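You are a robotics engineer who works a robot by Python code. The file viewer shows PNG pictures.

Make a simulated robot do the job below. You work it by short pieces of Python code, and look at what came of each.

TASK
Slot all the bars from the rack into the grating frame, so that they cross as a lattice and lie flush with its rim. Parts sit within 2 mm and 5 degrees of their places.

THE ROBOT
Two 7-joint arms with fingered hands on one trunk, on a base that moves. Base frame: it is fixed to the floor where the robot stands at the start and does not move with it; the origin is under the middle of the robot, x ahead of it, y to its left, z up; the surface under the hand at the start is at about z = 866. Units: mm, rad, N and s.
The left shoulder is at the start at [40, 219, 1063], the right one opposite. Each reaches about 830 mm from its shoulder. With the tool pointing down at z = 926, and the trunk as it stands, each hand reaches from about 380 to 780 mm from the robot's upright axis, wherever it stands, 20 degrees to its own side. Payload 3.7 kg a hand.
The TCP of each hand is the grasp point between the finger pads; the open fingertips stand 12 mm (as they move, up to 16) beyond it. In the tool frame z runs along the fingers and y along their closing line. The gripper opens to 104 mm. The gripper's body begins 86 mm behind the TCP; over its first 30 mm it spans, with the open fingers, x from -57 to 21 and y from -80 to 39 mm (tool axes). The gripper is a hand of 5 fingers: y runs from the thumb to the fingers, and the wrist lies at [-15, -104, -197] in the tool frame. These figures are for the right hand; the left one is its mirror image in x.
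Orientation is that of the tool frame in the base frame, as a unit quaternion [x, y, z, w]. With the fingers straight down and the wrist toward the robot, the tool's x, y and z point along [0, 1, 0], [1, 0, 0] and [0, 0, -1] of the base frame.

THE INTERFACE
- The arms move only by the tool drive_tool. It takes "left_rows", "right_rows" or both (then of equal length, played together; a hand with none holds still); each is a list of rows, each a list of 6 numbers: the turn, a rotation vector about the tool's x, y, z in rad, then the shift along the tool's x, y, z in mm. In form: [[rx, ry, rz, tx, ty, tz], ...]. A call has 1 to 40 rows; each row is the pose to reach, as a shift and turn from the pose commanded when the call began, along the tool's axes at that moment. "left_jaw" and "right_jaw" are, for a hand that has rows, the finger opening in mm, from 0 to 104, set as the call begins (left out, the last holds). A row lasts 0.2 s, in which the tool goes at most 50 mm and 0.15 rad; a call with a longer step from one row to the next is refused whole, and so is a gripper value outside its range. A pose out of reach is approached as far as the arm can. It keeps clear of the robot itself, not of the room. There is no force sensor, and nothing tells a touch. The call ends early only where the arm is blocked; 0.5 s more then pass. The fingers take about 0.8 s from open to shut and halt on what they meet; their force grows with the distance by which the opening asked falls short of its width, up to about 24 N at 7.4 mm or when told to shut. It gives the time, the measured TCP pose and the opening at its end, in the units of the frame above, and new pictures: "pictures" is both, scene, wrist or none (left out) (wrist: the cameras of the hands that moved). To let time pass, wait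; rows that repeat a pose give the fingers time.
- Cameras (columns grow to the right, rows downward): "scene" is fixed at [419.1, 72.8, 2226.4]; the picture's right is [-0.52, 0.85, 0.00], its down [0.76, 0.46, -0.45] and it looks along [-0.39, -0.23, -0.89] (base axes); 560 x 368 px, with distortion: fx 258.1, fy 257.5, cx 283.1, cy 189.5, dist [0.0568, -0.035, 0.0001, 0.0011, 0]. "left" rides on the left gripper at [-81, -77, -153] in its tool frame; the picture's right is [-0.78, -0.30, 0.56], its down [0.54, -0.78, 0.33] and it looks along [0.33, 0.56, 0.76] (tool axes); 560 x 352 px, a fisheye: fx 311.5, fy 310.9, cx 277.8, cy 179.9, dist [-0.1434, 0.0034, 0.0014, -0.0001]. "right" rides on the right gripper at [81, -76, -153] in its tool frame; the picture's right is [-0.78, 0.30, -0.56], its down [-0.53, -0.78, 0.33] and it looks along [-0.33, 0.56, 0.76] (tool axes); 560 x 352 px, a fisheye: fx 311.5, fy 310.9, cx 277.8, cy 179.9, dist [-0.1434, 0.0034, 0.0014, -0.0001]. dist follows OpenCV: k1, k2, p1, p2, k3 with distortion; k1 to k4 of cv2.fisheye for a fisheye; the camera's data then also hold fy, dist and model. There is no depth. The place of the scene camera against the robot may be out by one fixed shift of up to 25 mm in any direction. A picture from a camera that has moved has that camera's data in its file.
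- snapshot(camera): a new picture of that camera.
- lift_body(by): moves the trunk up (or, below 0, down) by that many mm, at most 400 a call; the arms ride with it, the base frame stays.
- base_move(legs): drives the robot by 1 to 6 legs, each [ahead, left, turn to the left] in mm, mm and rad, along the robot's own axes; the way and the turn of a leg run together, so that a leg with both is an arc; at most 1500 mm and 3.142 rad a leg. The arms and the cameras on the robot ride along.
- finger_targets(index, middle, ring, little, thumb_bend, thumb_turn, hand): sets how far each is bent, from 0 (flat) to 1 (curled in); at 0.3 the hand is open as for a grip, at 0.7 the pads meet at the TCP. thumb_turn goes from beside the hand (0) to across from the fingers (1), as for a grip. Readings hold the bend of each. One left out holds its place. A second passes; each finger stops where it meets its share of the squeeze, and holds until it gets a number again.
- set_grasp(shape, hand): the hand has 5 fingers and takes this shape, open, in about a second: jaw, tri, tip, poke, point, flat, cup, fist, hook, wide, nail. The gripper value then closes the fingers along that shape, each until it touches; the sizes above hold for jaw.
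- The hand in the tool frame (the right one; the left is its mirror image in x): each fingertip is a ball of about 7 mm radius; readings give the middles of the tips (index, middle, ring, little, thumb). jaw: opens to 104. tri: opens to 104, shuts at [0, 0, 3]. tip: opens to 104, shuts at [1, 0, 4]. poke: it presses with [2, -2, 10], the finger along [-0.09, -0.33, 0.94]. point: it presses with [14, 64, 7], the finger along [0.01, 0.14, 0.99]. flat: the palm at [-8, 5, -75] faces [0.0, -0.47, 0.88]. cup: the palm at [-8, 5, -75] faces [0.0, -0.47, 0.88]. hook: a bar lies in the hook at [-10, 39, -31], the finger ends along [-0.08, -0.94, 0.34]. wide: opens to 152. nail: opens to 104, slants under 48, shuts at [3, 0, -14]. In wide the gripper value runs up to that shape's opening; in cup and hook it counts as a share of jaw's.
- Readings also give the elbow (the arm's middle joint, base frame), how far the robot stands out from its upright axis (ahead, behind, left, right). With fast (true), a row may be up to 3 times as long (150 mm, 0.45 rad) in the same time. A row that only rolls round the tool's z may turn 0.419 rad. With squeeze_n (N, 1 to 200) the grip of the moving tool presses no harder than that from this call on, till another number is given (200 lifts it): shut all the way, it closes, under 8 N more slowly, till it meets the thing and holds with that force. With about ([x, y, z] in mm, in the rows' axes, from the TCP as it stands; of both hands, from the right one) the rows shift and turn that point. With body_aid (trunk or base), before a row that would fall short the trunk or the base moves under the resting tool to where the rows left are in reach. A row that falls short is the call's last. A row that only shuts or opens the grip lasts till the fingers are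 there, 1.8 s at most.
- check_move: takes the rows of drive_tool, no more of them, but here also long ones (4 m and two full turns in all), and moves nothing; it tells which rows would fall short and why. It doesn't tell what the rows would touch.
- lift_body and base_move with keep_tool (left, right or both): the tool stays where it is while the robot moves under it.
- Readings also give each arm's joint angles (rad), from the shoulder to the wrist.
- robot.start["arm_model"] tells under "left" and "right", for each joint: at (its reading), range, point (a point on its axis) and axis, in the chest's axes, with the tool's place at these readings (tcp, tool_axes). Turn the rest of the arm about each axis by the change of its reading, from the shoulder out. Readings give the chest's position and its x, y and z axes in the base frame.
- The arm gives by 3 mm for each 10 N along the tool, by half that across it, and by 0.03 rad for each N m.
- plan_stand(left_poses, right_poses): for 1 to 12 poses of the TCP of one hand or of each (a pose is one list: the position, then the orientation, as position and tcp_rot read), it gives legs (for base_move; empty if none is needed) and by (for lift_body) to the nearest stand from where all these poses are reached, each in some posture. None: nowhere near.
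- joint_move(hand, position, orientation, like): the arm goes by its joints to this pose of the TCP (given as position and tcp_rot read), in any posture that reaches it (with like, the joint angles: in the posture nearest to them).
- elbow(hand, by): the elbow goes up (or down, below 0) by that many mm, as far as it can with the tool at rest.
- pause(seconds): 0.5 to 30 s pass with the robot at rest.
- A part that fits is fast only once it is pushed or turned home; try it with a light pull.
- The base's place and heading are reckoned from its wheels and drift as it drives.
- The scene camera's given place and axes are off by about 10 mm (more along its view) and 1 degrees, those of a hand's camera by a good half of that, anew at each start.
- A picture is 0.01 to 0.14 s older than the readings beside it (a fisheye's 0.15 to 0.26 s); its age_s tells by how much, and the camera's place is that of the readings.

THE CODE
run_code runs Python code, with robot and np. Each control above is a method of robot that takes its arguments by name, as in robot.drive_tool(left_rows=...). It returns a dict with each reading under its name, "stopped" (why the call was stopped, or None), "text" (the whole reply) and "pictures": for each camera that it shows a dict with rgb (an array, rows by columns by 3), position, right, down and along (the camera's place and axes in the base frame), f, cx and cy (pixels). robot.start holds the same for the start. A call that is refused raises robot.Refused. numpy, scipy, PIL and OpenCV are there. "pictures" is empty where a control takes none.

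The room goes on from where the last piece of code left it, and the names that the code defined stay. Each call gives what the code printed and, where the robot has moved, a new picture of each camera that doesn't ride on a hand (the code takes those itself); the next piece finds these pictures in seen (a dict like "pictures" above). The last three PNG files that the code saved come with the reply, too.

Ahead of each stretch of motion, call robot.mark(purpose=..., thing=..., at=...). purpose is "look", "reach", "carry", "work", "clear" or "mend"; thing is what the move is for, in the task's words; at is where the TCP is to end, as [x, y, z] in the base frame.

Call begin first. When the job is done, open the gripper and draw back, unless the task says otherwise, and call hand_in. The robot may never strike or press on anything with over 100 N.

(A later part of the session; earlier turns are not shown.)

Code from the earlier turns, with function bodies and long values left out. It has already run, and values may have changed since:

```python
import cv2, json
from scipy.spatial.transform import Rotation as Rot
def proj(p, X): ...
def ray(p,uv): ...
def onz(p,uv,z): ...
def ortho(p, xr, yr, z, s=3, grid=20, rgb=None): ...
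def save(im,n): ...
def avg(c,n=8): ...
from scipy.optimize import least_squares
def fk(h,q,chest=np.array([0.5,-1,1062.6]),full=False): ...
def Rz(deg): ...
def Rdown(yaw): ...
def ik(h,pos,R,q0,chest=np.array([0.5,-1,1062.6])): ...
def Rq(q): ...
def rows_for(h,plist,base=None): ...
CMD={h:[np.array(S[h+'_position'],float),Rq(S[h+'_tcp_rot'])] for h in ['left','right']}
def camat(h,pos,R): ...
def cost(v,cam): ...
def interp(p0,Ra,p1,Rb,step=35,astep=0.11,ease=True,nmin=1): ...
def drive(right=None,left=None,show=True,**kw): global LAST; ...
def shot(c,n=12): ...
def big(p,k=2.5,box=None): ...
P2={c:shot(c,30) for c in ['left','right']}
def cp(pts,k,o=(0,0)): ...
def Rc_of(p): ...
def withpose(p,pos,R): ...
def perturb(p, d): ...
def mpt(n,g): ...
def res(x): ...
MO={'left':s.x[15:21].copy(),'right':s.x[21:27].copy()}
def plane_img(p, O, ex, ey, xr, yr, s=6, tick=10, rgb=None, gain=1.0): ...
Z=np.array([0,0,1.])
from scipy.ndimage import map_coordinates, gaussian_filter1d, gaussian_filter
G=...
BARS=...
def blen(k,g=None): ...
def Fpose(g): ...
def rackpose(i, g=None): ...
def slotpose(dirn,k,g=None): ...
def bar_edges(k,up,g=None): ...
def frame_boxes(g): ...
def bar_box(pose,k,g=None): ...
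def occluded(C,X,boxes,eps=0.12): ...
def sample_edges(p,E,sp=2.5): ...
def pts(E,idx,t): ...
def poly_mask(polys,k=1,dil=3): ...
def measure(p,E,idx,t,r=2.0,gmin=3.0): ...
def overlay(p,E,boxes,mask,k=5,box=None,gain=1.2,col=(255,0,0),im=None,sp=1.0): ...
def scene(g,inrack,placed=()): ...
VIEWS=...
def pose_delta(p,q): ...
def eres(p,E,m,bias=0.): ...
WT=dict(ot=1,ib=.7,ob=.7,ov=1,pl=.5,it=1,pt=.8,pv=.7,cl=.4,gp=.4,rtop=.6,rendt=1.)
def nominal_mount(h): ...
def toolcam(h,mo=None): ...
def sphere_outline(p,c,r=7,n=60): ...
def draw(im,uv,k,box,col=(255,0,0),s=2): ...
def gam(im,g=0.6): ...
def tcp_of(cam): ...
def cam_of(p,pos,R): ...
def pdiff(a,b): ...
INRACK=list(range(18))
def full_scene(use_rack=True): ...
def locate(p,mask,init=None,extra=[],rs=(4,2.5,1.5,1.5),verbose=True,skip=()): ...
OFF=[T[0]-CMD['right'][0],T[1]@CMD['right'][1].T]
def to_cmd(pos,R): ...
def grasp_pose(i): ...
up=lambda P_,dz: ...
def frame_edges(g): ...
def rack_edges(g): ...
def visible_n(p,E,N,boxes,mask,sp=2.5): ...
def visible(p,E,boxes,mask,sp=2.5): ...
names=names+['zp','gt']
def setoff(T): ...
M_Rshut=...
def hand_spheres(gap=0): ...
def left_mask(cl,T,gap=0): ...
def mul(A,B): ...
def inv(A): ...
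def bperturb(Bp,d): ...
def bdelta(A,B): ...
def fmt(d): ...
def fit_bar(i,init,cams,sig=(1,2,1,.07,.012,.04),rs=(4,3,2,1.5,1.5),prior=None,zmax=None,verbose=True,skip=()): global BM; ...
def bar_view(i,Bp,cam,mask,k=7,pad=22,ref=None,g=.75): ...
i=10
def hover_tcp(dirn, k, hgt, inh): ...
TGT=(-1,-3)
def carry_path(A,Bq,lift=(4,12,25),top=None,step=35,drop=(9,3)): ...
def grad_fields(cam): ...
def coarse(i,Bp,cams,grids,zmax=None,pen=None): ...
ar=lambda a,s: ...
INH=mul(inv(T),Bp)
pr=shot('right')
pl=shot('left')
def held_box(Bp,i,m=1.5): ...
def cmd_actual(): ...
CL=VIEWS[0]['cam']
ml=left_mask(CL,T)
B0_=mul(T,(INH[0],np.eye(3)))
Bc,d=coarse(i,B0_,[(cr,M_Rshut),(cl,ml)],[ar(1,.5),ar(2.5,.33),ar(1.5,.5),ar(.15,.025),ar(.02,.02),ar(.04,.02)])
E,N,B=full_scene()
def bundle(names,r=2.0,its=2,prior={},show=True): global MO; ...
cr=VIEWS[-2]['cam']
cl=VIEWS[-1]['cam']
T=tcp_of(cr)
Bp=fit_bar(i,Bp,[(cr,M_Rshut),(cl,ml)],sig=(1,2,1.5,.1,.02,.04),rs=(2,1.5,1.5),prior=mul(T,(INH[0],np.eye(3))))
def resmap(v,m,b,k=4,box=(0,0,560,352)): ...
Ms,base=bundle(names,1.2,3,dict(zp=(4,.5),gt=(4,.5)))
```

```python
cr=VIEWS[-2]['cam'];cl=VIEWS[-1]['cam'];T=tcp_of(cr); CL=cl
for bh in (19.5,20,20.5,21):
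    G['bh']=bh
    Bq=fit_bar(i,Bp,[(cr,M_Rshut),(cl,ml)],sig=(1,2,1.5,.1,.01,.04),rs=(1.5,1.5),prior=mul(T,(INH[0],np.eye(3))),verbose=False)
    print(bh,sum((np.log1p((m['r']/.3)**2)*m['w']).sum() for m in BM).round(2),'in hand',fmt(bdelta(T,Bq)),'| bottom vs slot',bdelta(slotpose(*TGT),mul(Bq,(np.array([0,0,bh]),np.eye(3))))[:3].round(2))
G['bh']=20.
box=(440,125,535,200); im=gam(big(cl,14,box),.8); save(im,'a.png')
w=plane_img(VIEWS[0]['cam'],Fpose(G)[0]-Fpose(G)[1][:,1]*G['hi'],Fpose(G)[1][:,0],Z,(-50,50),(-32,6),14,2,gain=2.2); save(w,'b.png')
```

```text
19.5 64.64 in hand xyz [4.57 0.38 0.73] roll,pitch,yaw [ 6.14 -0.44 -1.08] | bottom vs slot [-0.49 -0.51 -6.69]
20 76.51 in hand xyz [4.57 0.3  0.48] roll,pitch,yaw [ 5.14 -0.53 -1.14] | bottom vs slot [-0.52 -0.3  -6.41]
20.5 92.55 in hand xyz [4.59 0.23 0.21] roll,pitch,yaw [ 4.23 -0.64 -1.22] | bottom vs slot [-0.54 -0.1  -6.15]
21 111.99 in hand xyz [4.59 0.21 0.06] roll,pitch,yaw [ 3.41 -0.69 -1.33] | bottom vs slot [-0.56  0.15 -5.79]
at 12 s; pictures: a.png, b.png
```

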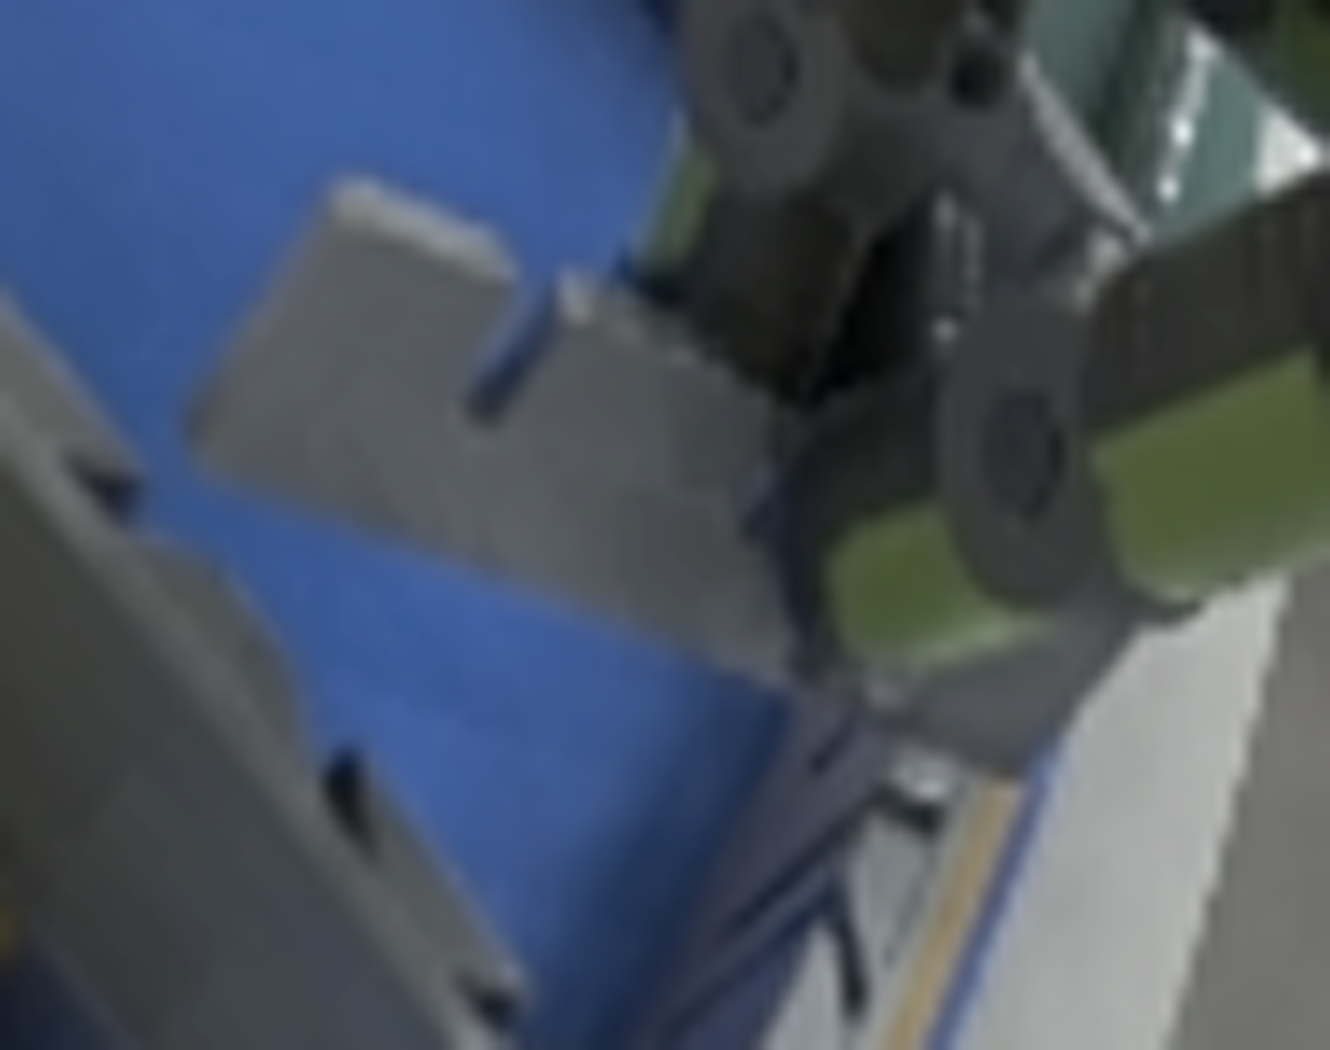

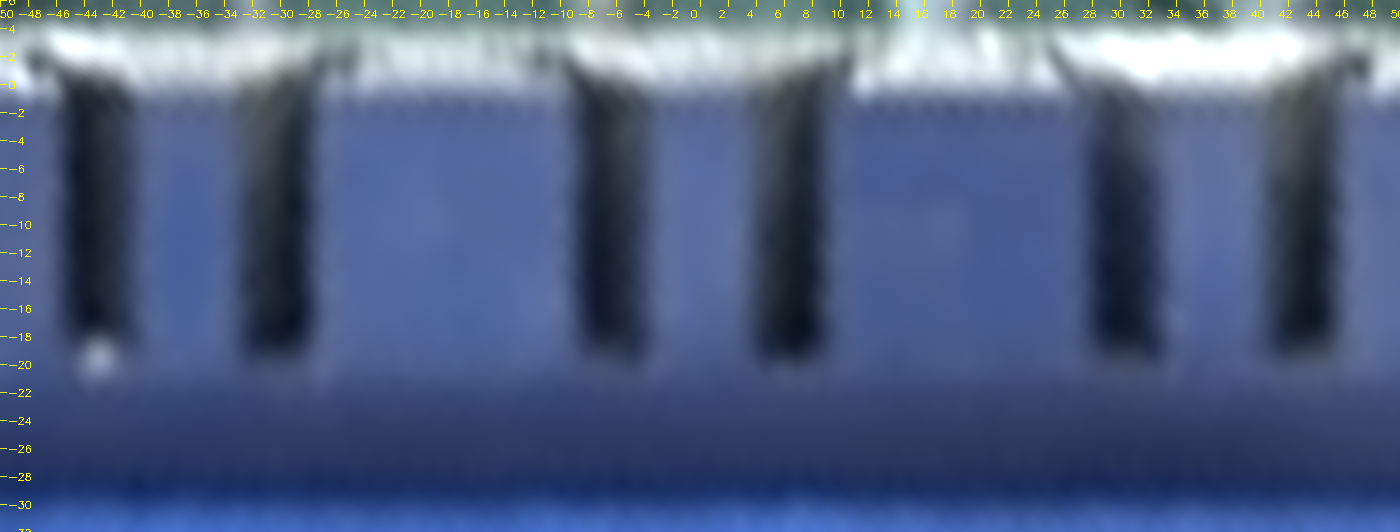

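```python
GAMMA=2.2
def measure(p,E,idx,t,r=2.0,gmin=3.0):
    X=pts(E,idx,t); D=E[idx,1]-E[idx,0]; D/=np.linalg.norm(D,axis=1,keepdims=True)
    uv=proj(p,X); T=proj(p,X+0.2*D)-uv; T/=np.linalg.norm(T,axis=1,keepdims=True)+1e-12; Nn=np.c_[-T[:,1],T[:,0]]
    s=np.arange(-r-1.5,r+1.51,0.25); im=p.get('f32',None); im=p['rgb'].astype(np.float32) if im is None else im
    prof=0
    for a in (-0.8,0,0.8):
        Q=(uv[:,None]+s[None,:,None]*Nn[:,None]+a*T[:,None]).astype(np.float32)
        prof=prof+cv2.remap(im,Q[...,0],Q[...,1],cv2.INTER_CUBIC,borderMode=cv2.BORDER_REPLICATE)/3
    prof=np.maximum(prof,0)+4
    def gmag(d):
        lum=d@np.array([.3,.59,.11]); return np.sqrt(lum**2+0.25*((d-lum[...,None])**2).sum(-1)),lum
    gm,lum=gmag(gaussian_filter1d(prof,1.6,axis=1,order=1)*4)
    pk=np.zeros_like(gm,bool); pk[:,1:-1]=(gm[:,1:-1]>gm[:,:-2])&(gm[:,1:-1]>=gm[:,2:]); pk&=np.abs(s)[None]<=r
    sc=np.where(pk,gm*np.exp(-0.5*(s/(r*0.7))**2)[None],0); j=np.clip(sc.argmax(1),1,len(s)-2); i=np.arange(len(j))
    b0=gm[i,j]; sgn=np.sign(lum[i,j]); ok=(sc.max(1)>0)&(b0>gmin)
    if GAMMA!=1:
        ref=prof[i,j][:,None,:]; g2,_=gmag(gaussian_filter1d(ref*(prof/ref)**GAMMA/GAMMA,1.6,axis=1,order=1)*4)
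        for _ in range(3):
            j=np.clip(j+(g2[i,j+1]>g2[i,j])*1-((g2[i,j-1]>g2[i,j])&~(g2[i,j+1]>g2[i,j]))*1,1,len(s)-2)
        gm=g2
    a,b,c=gm[i,j-1],gm[i,j],gm[i,j+1]; off=s[j]+0.25*np.clip(0.5*(a-c)/(a-2*b+c-1e-9),-1,1)
    return dict(idx=idx[ok],t=t[ok],n=Nn[ok],uv=(uv+off[:,None]*Nn)[ok],w=(b0/np.sqrt(b0*b0+10**2))[ok],sg=sgn[ok],off=off[ok])
for GAMMA in (1.6,2.2):
    Ms,base=bundle(names,1.2,2,dict(zp=(4,.5),gt=(4,.5)),show=False)
    print(GAMMA,[round(float(np.mean(np.log1p((b/.3)**2)*m['w'])),3) for m,b in zip(Ms,base)],' '.join(f'{k}={G[k]:.2f}' for k in names))
```

```text
med res [0.12, 0.15, 0.12, 0.13, 0.11, 0.1, 0.14, 0.17, 0.14]
1.6 [0.197, 0.232, 0.212, 0.215, 0.144, 0.157, 0.201, 0.332, 0.204] fx=450.36 fy=101.67 fyaw=-4.68 zt=897.05 ho=89.13 hi=79.65 H=30.61 hp=109.67 pitch=25.91 wp=3.99 wt=4.00 cl=39.60 cw=12.34 ch=9.82 gx=454.22 gy=-178.33 gyaw=-4.70 gz=866.24 gu0=-141.60 gu1=138.13 gv=161.58 bz=886.74 rp=28.93 ve=147.71 L0=237.84 bt=3.10 sw=5.29 bias_left=0.05 bias_right=0.11 zp=4.42 gt=4.17
med res [0.12, 0.15, 0.13, 0.14, 0.12, 0.11, 0.14, 0.19, 0.14]
2.2 [0.197, 0.233, 0.217, 0.222, 0.153, 0.157, 0.201, 0.348, 0.204] fx=450.31 fy=101.57 fyaw=-4.69 zt=897.00 ho=89.09 hi=79.68 H=30.60 hp=109.69 pitch=25.91 wp=4.02 wt=4.08 cl=39.54 cw=12.32 ch=9.75 gx=454.07 gy=-178.47 gyaw=-4.69 gz=866.16 gu0=-141.54 gu1=138.33 gv=161.64 bz=886.75 rp=28.92 ve=147.54 L0=237.51 bt=3.00 sw=5.58 bias_left=-0.02 bias_right=0.03 zp=4.53 gt=4.19
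at 12 s; pictures: none, as the robot has not moved
```

```python
G.update(bias_left=0.,bias_right=0.,sw=5.2)
cr=VIEWS[-2]['cam'];cl=VIEWS[-1]['cam'];T=tcp_of(cr); CL=cl
for bh in (19,19.5,20.5,20):
    G['bh']=bh
    Bq=fit_bar(i,Bp,[(cr,M_Rshut),(cl,ml)],sig=(1,2,1.5,.1,.01,.04),rs=(1.5,1.5),prior=mul(T,(INH[0],np.eye(3))),verbose=False)
    print(bh,sum((np.log1p((m['r']/.3)**2)*m['w']).sum() for m in BM).round(2),'in hand',fmt(bdelta(T,Bq)),'| bottom vs slot',bdelta(slotpose(*TGT),mul(Bq,(np.array([0,0,bh]),np.eye(3))))[:3].round(2))
Bp=Bq; INH=mul(inv(T),Bp); setoff(T)
def report(Bp,i,tgt):
    L=blen(BARS[i][2])/2; rel=mul(inv(slotpose(*tgt)),Bp)
    a=rel[0]+rel[1]@[L,0,G['bh']]; b=rel[0]+rel[1]@[-L,0,G['bh']]; w=np.degrees(Rot.from_matrix(rel[1]).as_rotvec())
    print(f'   along {(a[0]+b[0])/2:+.2f} | across +end {a[1]:+.2f} -end {b[1]:+.2f} | lower edge over rim +end {-a[2]:.2f} -end {-b[2]:.2f} | roll {w[0]:+.1f}')
    return np.array([(a[0]+b[0])/2,a[1],b[1],-a[2],-b[2],w[0]])
report(Bp,i,TGT)
def look(i,tgt,inh,search=False,sig=(1,1,1,.05,.01,.02),views=True,gap=0,mask=None):
    global CL,pr,pl,cr,cl,ml,T
    mask=M_Rshut if mask is None else mask
    pr=shot('right',8);pl=shot('left',8)
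    Tg=cmd_actual()
    cr=locate(pr,mask,init=cam_of(pr,*Tg),extra=[held_box(mul(Tg,inh),i,3)],verbose=False); T=tcp_of(cr)
    ml=left_mask(CL,T,gap); cl=locate(pl,ml,init=CL,extra=[held_box(mul(T,inh),i,3)],rs=(2.5,1.5,1.5),verbose=False); CL=cl
    print('cams',cr['fit'],cl['fit'],'tcp vs expected',fmt(bdelta(Tg,T)))
    B0_=mul(T,inh); Bc=B0_; cams=[(cr,mask),(cl,ml)]
    if search: Bc,d=coarse(i,B0_,cams,[ar(1,.5),ar(2,.33),ar(1,.5),ar(.075,.025),ar(.01,.01),ar(.03,.01)]); print('coarse',fmt(d))
    Bp=fit_bar(i,Bc,cams,sig=sig,rs=(2,1.5,1.5),prior=B0_)
    print('in hand',fmt(bdelta(T,Bp))); e=report(Bp,i,tgt)
    if views: save(bar_view(i,Bp,cr,mask,ref=slotpose(*tgt)),'a.png');save(bar_view(i,Bp,cl,ml,ref=slotpose(*tgt)),'b.png')
    return Bp,e
gp=to_cmd(*hover_tcp(*TGT,2,INH)); print(gp[0])
r=drive(right=interp(*CMD['right'],*gp,nmin=3))
Bp,e=look(i,TGT,INH)
```

```text
19 68.64 in hand xyz [4.88 0.27 1.  ] roll,pitch,yaw [ 7.23 -0.4  -0.68] | bottom vs slot [-0.12 -0.94 -7.01]
19.5 62.64 in hand xyz [4.89 0.26 0.82] roll,pitch,yaw [ 6.29 -0.48 -0.81] | bottom vs slot [-0.15 -0.69 -6.66]
20.5 74.96 in hand xyz [4.87 0.1  0.34] roll,pitch,yaw [ 4.37 -0.66 -0.92] | bottom vs slot [-0.24 -0.28 -6.07]
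20 65.15 in hand xyz [4.88 0.2  0.59] roll,pitch,yaw [ 5.32 -0.58 -0.89] | bottom vs slot [-0.2  -0.47 -6.35]
   along -0.20 | across +end -0.98 -end +0.04 | lower edge over rim +end 5.96 -end 6.75 | roll +5.5
[394.663 159.318 920.586]
right t 14.3 pos [392.7 160.5 920. ] err [-1.96  1.18 -0.59] rot [-0.08 -0.01  0.33] gap 0.1 stopped None
cams (1391, 0.2006044604745898) (1095, 0.14295628658686219) tcp vs expected xyz [ 0.05 -0.77 -1.15] roll,pitch,yaw [-0.16  0.06 -0.11]
bar fit  r:bot42/0.15 endt3/0.09 endv17/0.41 slv8/1.08 top52/0.14 l:bot25/0.11 endv14/0.12 slv9/0.21 top15/0.16 | sd xyz [0.17 0.29 0.36] roll,pitch,yaw [0.4  0.47 0.42]
in hand xyz [ 5.15 -0.02  0.71] roll,pitch,yaw [ 5.27 -0.66 -1.01]
   along +0.31 | across +end -1.17 -end -0.84 | lower edge over rim +end 2.92 -end 2.98 | roll -0.2
at 14 s; pictures: scene, a.png, b.png
```

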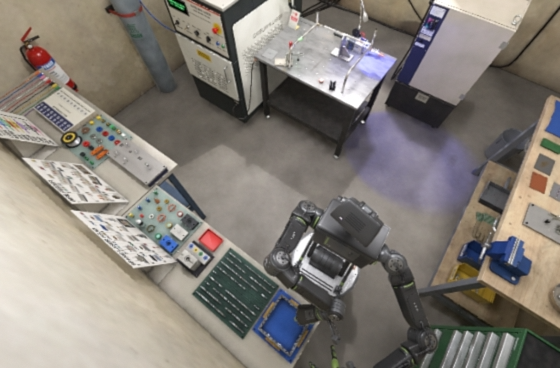

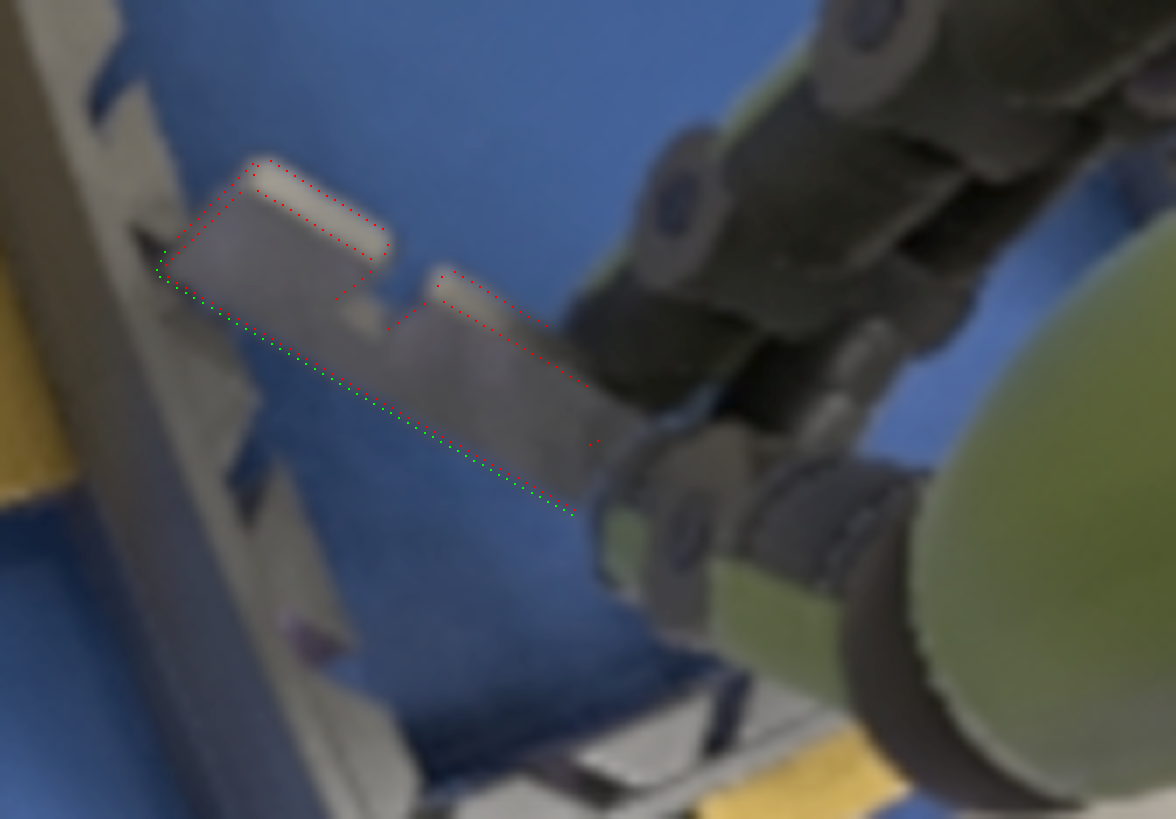

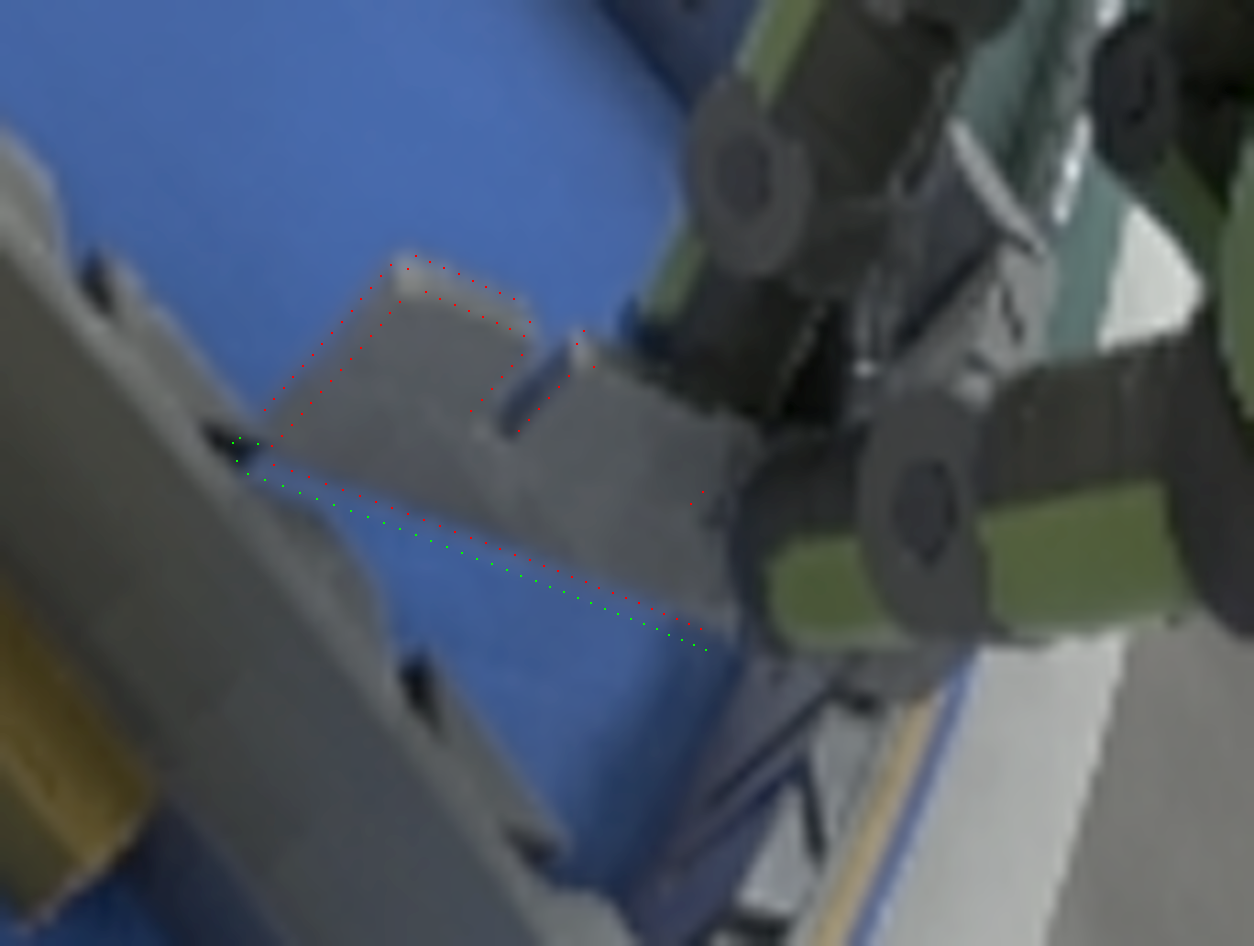

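```python
INH=mul(inv(T),Bp); setoff(T)
gp=to_cmd(*hover_tcp(*TGT,0.8,INH)); print(gp[0]-CMD['right'][0])
r=drive(right=interp(*CMD['right'],*gp,nmin=2))
Bp,e=look(i,TGT,INH)
```

```text
[ 0.437 -1.021 -2.152]
right t 15.2 pos [393.3 157.6 917.7] err [-1.8  -0.7  -0.73] rot [-0.47 -0.2   0.09] gap 0.1 stopped None
cams (1406, 0.19815321111163692) (1095, 0.13182076813421467) tcp vs expected xyz [0.04 0.46 0.19] roll,pitch,yaw [-0.24 -0.11  0.24]
bar fit  r:bot42/0.13 endt3/0.61 endv17/0.32 slv6/0.45 top50/0.15 l:bot24/0.09 endv20/0.17 slv8/0.20 top16/0.11 | sd xyz [0.18 0.3  0.36] roll,pitch,yaw [0.38 0.46 0.41]
in hand xyz [ 5.38 -0.21  0.43] roll,pitch,yaw [ 5.41 -0.53 -0.65]
   along +0.29 | across +end +0.76 -end -0.11 | lower edge over rim +end 0.95 -end 0.86 | roll -0.1
at 15 s; pictures: scene, a.png, b.png
```

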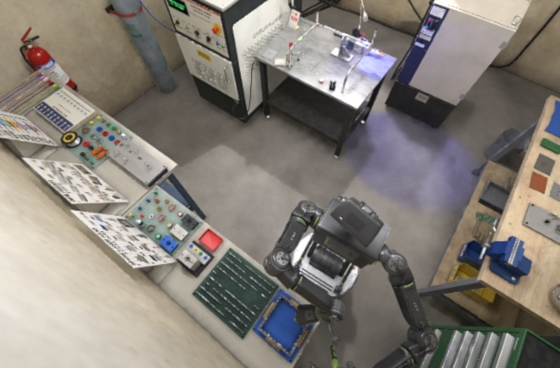

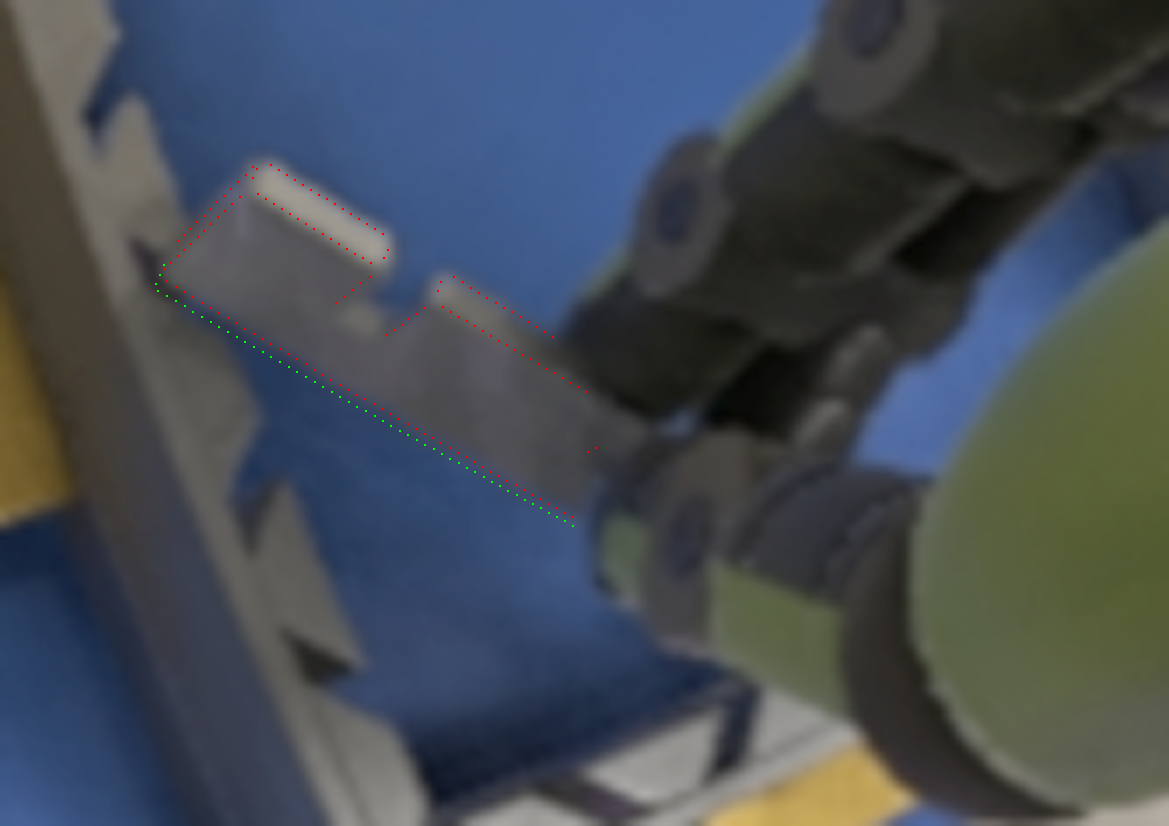

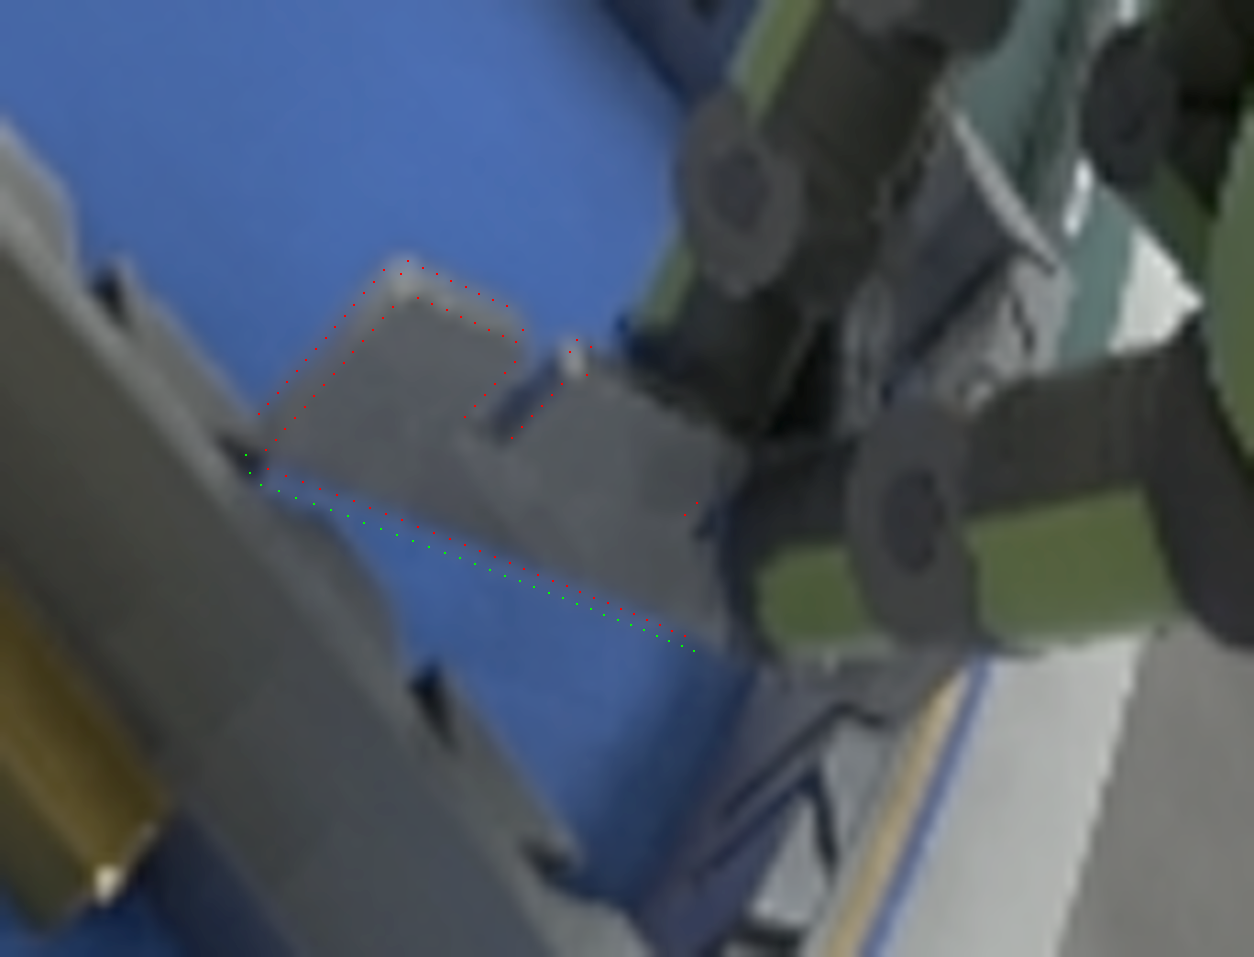

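```python
INH=mul(inv(T),Bp); setoff(T)
a=to_cmd(*hover_tcp(*TGT,0.3,INH)); b=to_cmd(*hover_tcp(*TGT,-3,INH))
r=drive(right=[a]+interp(*a,*b,nmin=2))
Bp,e=look(i,TGT,INH); print(r['right_fingertips'])
```

```text
right t 16.2 pos [393.4 158.2 915.3] err [-1.35 -0.1   0.77] rot [-0.05  0.12 -0.05] gap 0.1 stopped None
cams (1434, 0.1867013802094324) (1102, 0.13538412665960833) tcp vs expected xyz [-0.95  0.26 -1.21] roll,pitch,yaw [ 0.38 -0.02  0.15]
bar fit  r:bot35/0.12 endt3/0.68 endv17/0.44 slv6/0.43 top56/0.20 l:bot21/0.10 endv17/0.11 slv6/0.35 top17/0.09 | sd xyz [0.17 0.31 0.36] roll,pitch,yaw [0.46 0.48 0.45]
in hand xyz [ 5.69 -0.26  1.21] roll,pitch,yaw [ 4.88 -0.8  -0.6 ]
   along -0.74 | across +end +0.37 -end +0.07 | lower edge over rim +end -2.75 -end -2.36 | roll -0.1
[[8.4, 4.8, 4.8], [-6.2, 3.7, 3.2], [-24.6, -4.8, -65.8], [-37.1, -5.4, -71.3], [0.6, -7.6, 2.9]]
at 16 s; pictures: scene, a.png, b.png
```

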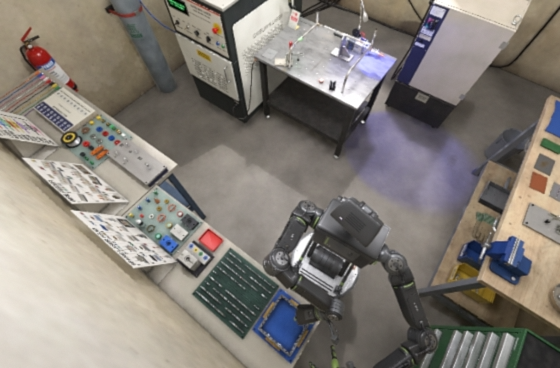

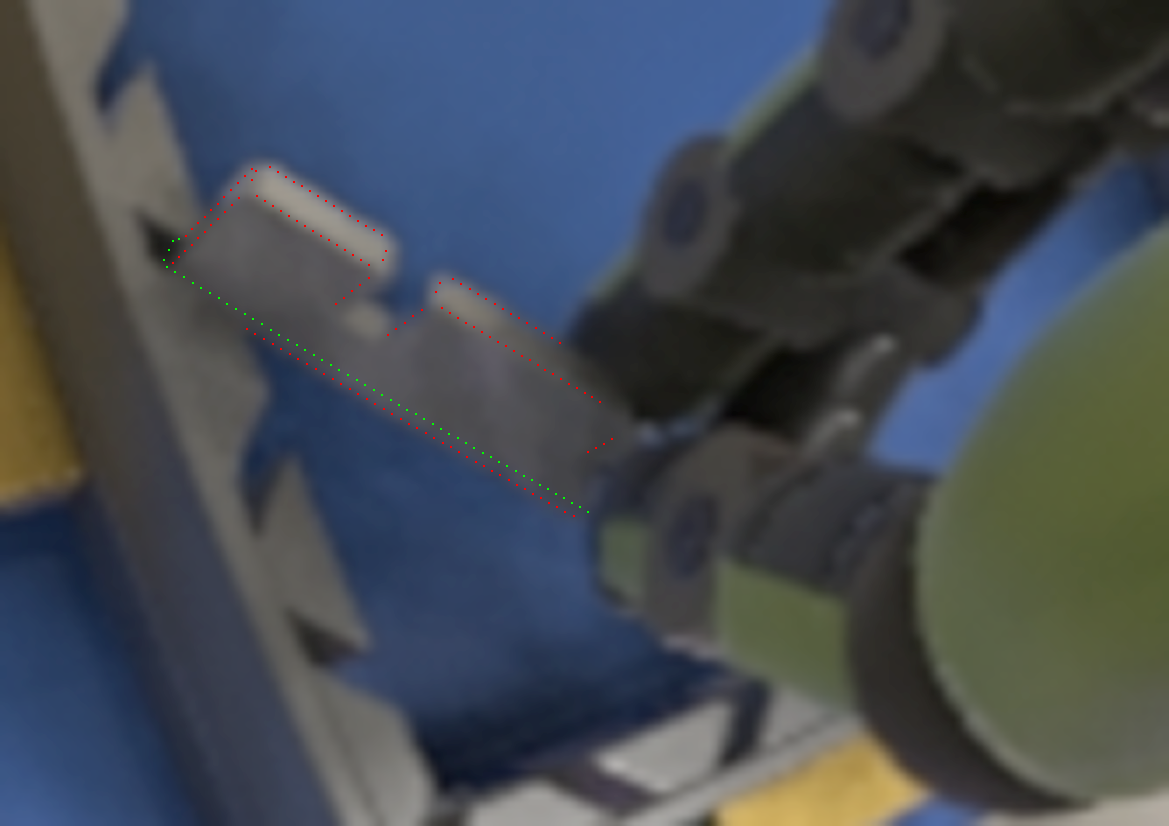

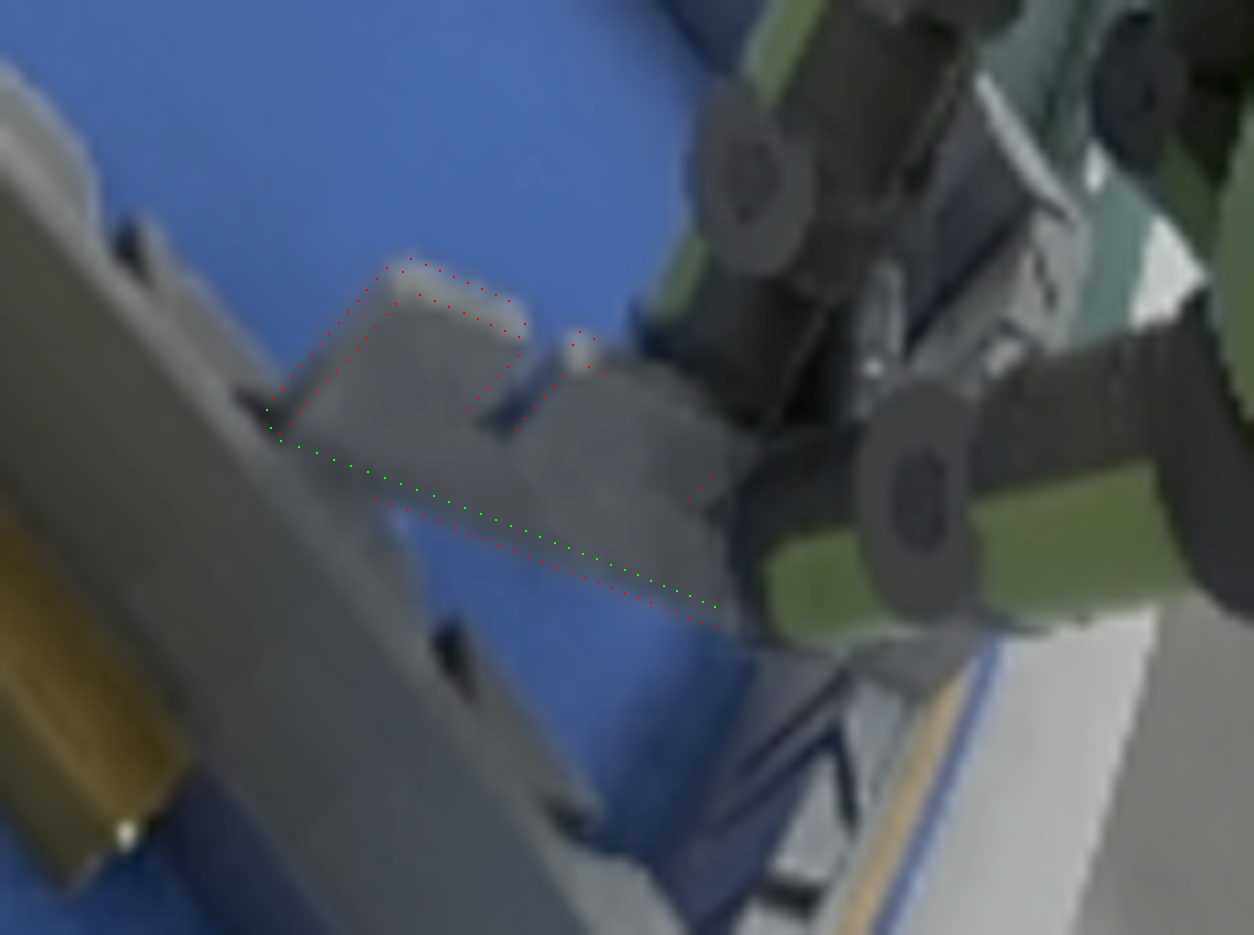

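```python
INH=mul(inv(T),Bp); setoff(T)
b=to_cmd(*hover_tcp(*TGT,-19.8,INH))
r=drive(right=interp(*CMD['right'],*b,nmin=4))
Bp,e=look(i,TGT,INH); print(r['right_fingertips'])
```

```text
right t 17.3 pos [395.1 158.7 904.3] err [-0.04 -0.13  7.04] rot [-0.08 -0.51  0.14] gap 0.1 stopped None
cams (939, 0.6665427331960565) (1031, 0.13674774964025588) tcp vs expected xyz [-1.24  0.78 -0.13] roll,pitch,yaw [-0.58 -0.26 -0.25]
bar fit  r:bot16/0.69 endt2/0.65 slv8/0.85 top39/0.59 l:bot1/0.44 slv7/0.53 top14/0.73 | sd xyz [0.36 0.44 0.66] roll,pitch,yaw [0.9  0.53 0.63]
in hand xyz [ 5.92 -1.43  0.48] roll,pitch,yaw [ 5.32 -0.53 -0.54]
   along -1.02 | across +end -0.56 -end -0.32 | lower edge over rim +end -19.04 -end -19.03 | roll -0.2
[[8.4, 4.2, 4.2], [-6.2, 3.7, 3.2], [-24.6, -4.8, -65.8], [-37.1, -5.4, -71.3], [0.6, -7.6, 2.9]]
at 17 s; pictures: scene, a.png, b.png
```

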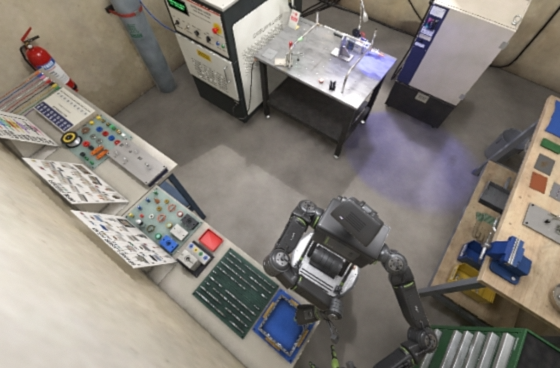

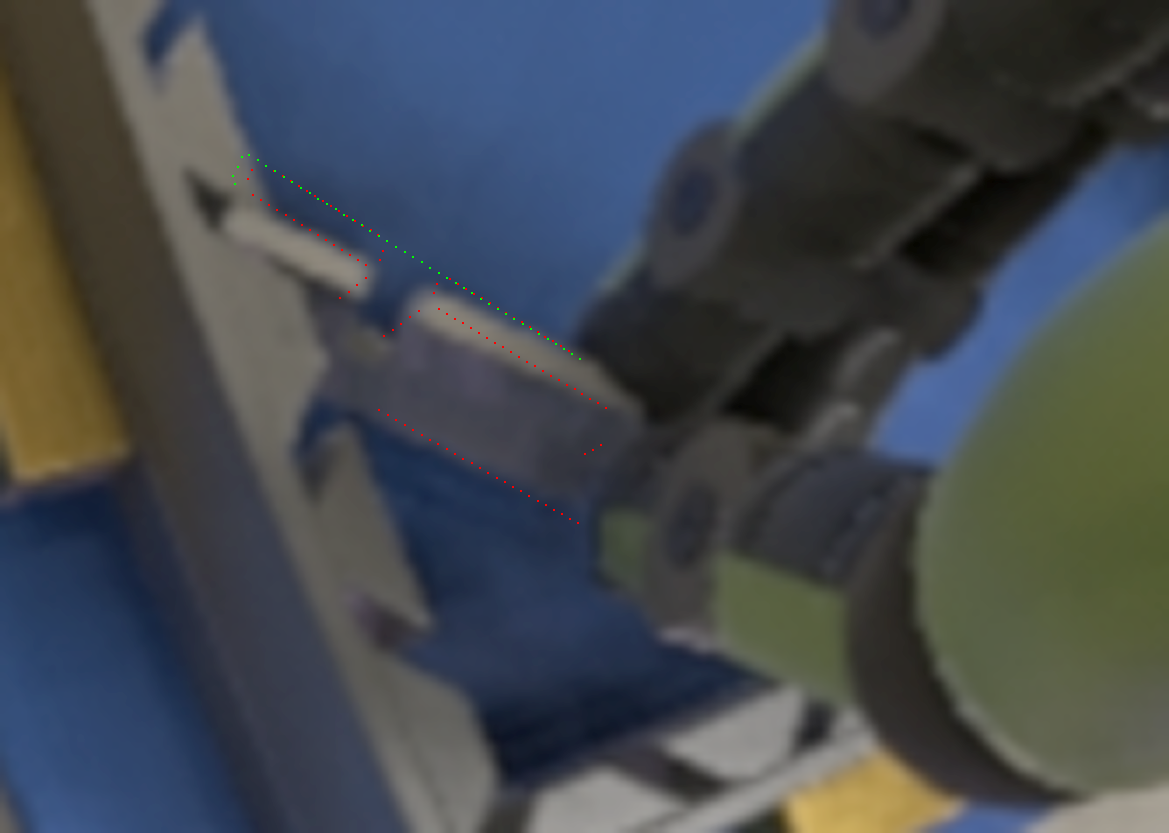

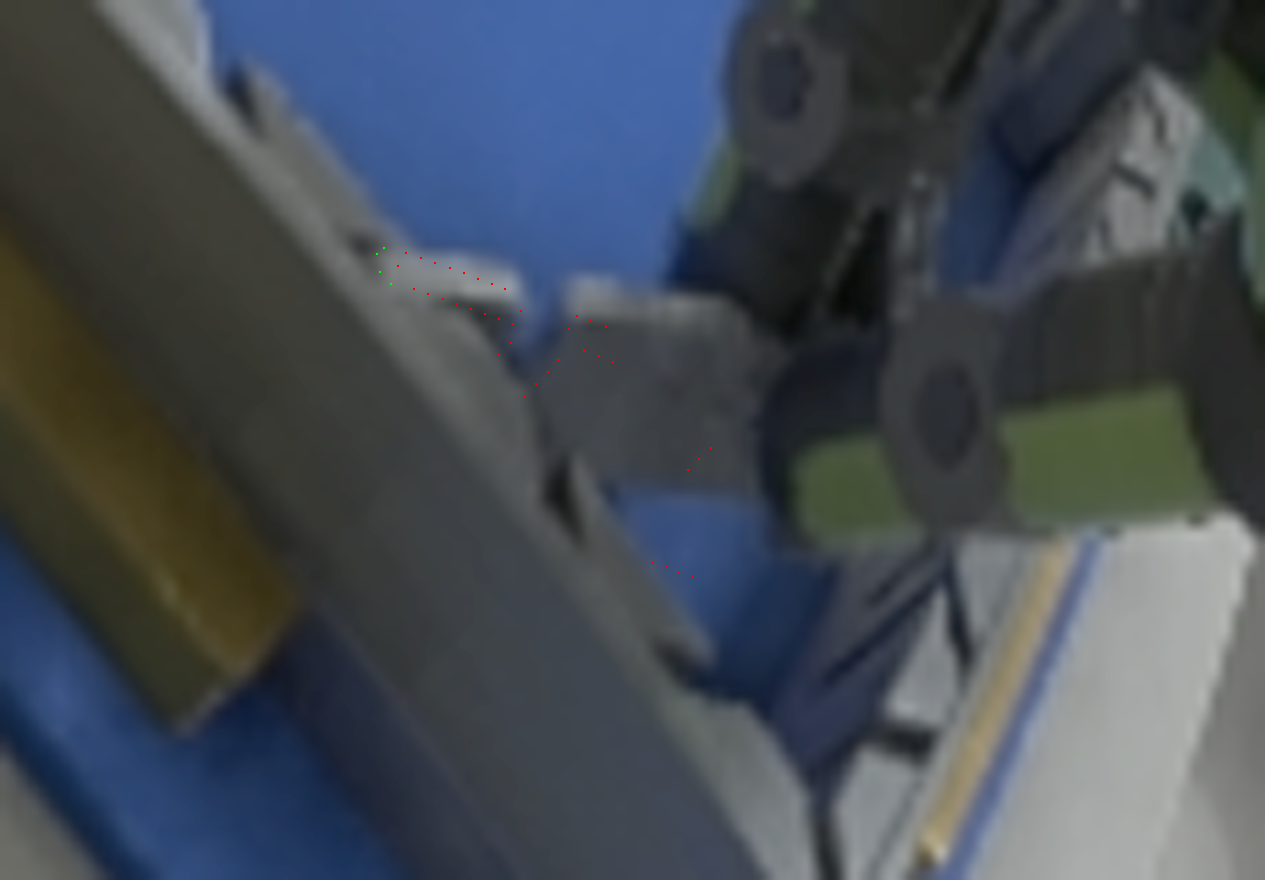

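```python
cr=locate(pr,M_Rshut,extra=[held_box(Bp,i,6)]); T=tcp_of(cr); print('vs expected',fmt(bdelta(cmd_actual(),T)))
ml=left_mask(CL,T); cams=[(cr,M_Rshut),(cl,ml)]
B0_=mul(T,INH)
B1=bperturb(B0_,np.array([0,0,0,0,-.17,0]))
Bc,d=coarse(i,B1,cams,[ar(2,.5),ar(1.5,.5),ar(3,.5),[0],ar(.08,.01),ar(.02,.01)]); print(fmt(d))
Bp=fit_bar(i,Bc,cams,sig=(2,2,2,.05,.1,.03),rs=(2,1.5,1.5))
print('in hand',fmt(bdelta(T,Bp))); e=report(Bp,i,TGT)
save(bar_view(i,Bp,cr,M_Rshut,ref=slotpose(*TGT)),'a.png');save(bar_view(i,Bp,cl,ml,ref=slotpose(*TGT)),'b.png')
box=(440,125,545,210); save(gam(big(cl,13,box),.8),'c.png')
```

```text
right fit n 1450 med 0.19 delta [-0.554 -0.954 -0.672  0.001 -0.     0.001]
vs expected xyz [ 0.62  1.18 -7.32] roll,pitch,yaw [-0.4   0.5  -0.26]
xyz [-0.5  0.  -0.5] roll,pitch,yaw [ 0.   -2.86  0.  ]
bar fit  r:bot24/0.13 endt2/0.30 slv6/0.99 top58/0.20 l:bot8/0.22 slv6/0.28 top21/0.19 | sd xyz [0.32 0.6  0.99] roll,pitch,yaw [0.5  1.87 1.17]
in hand xyz [ 5.61 -0.29  0.16] roll,pitch,yaw [  5.37 -14.15  -1.12]
   along -4.04 | across +end +0.21 -end +0.53 | lower edge over rim +end -19.94 -end -1.66 | roll +0.1
at 17 s; pictures: a.png, b.png, c.png
```

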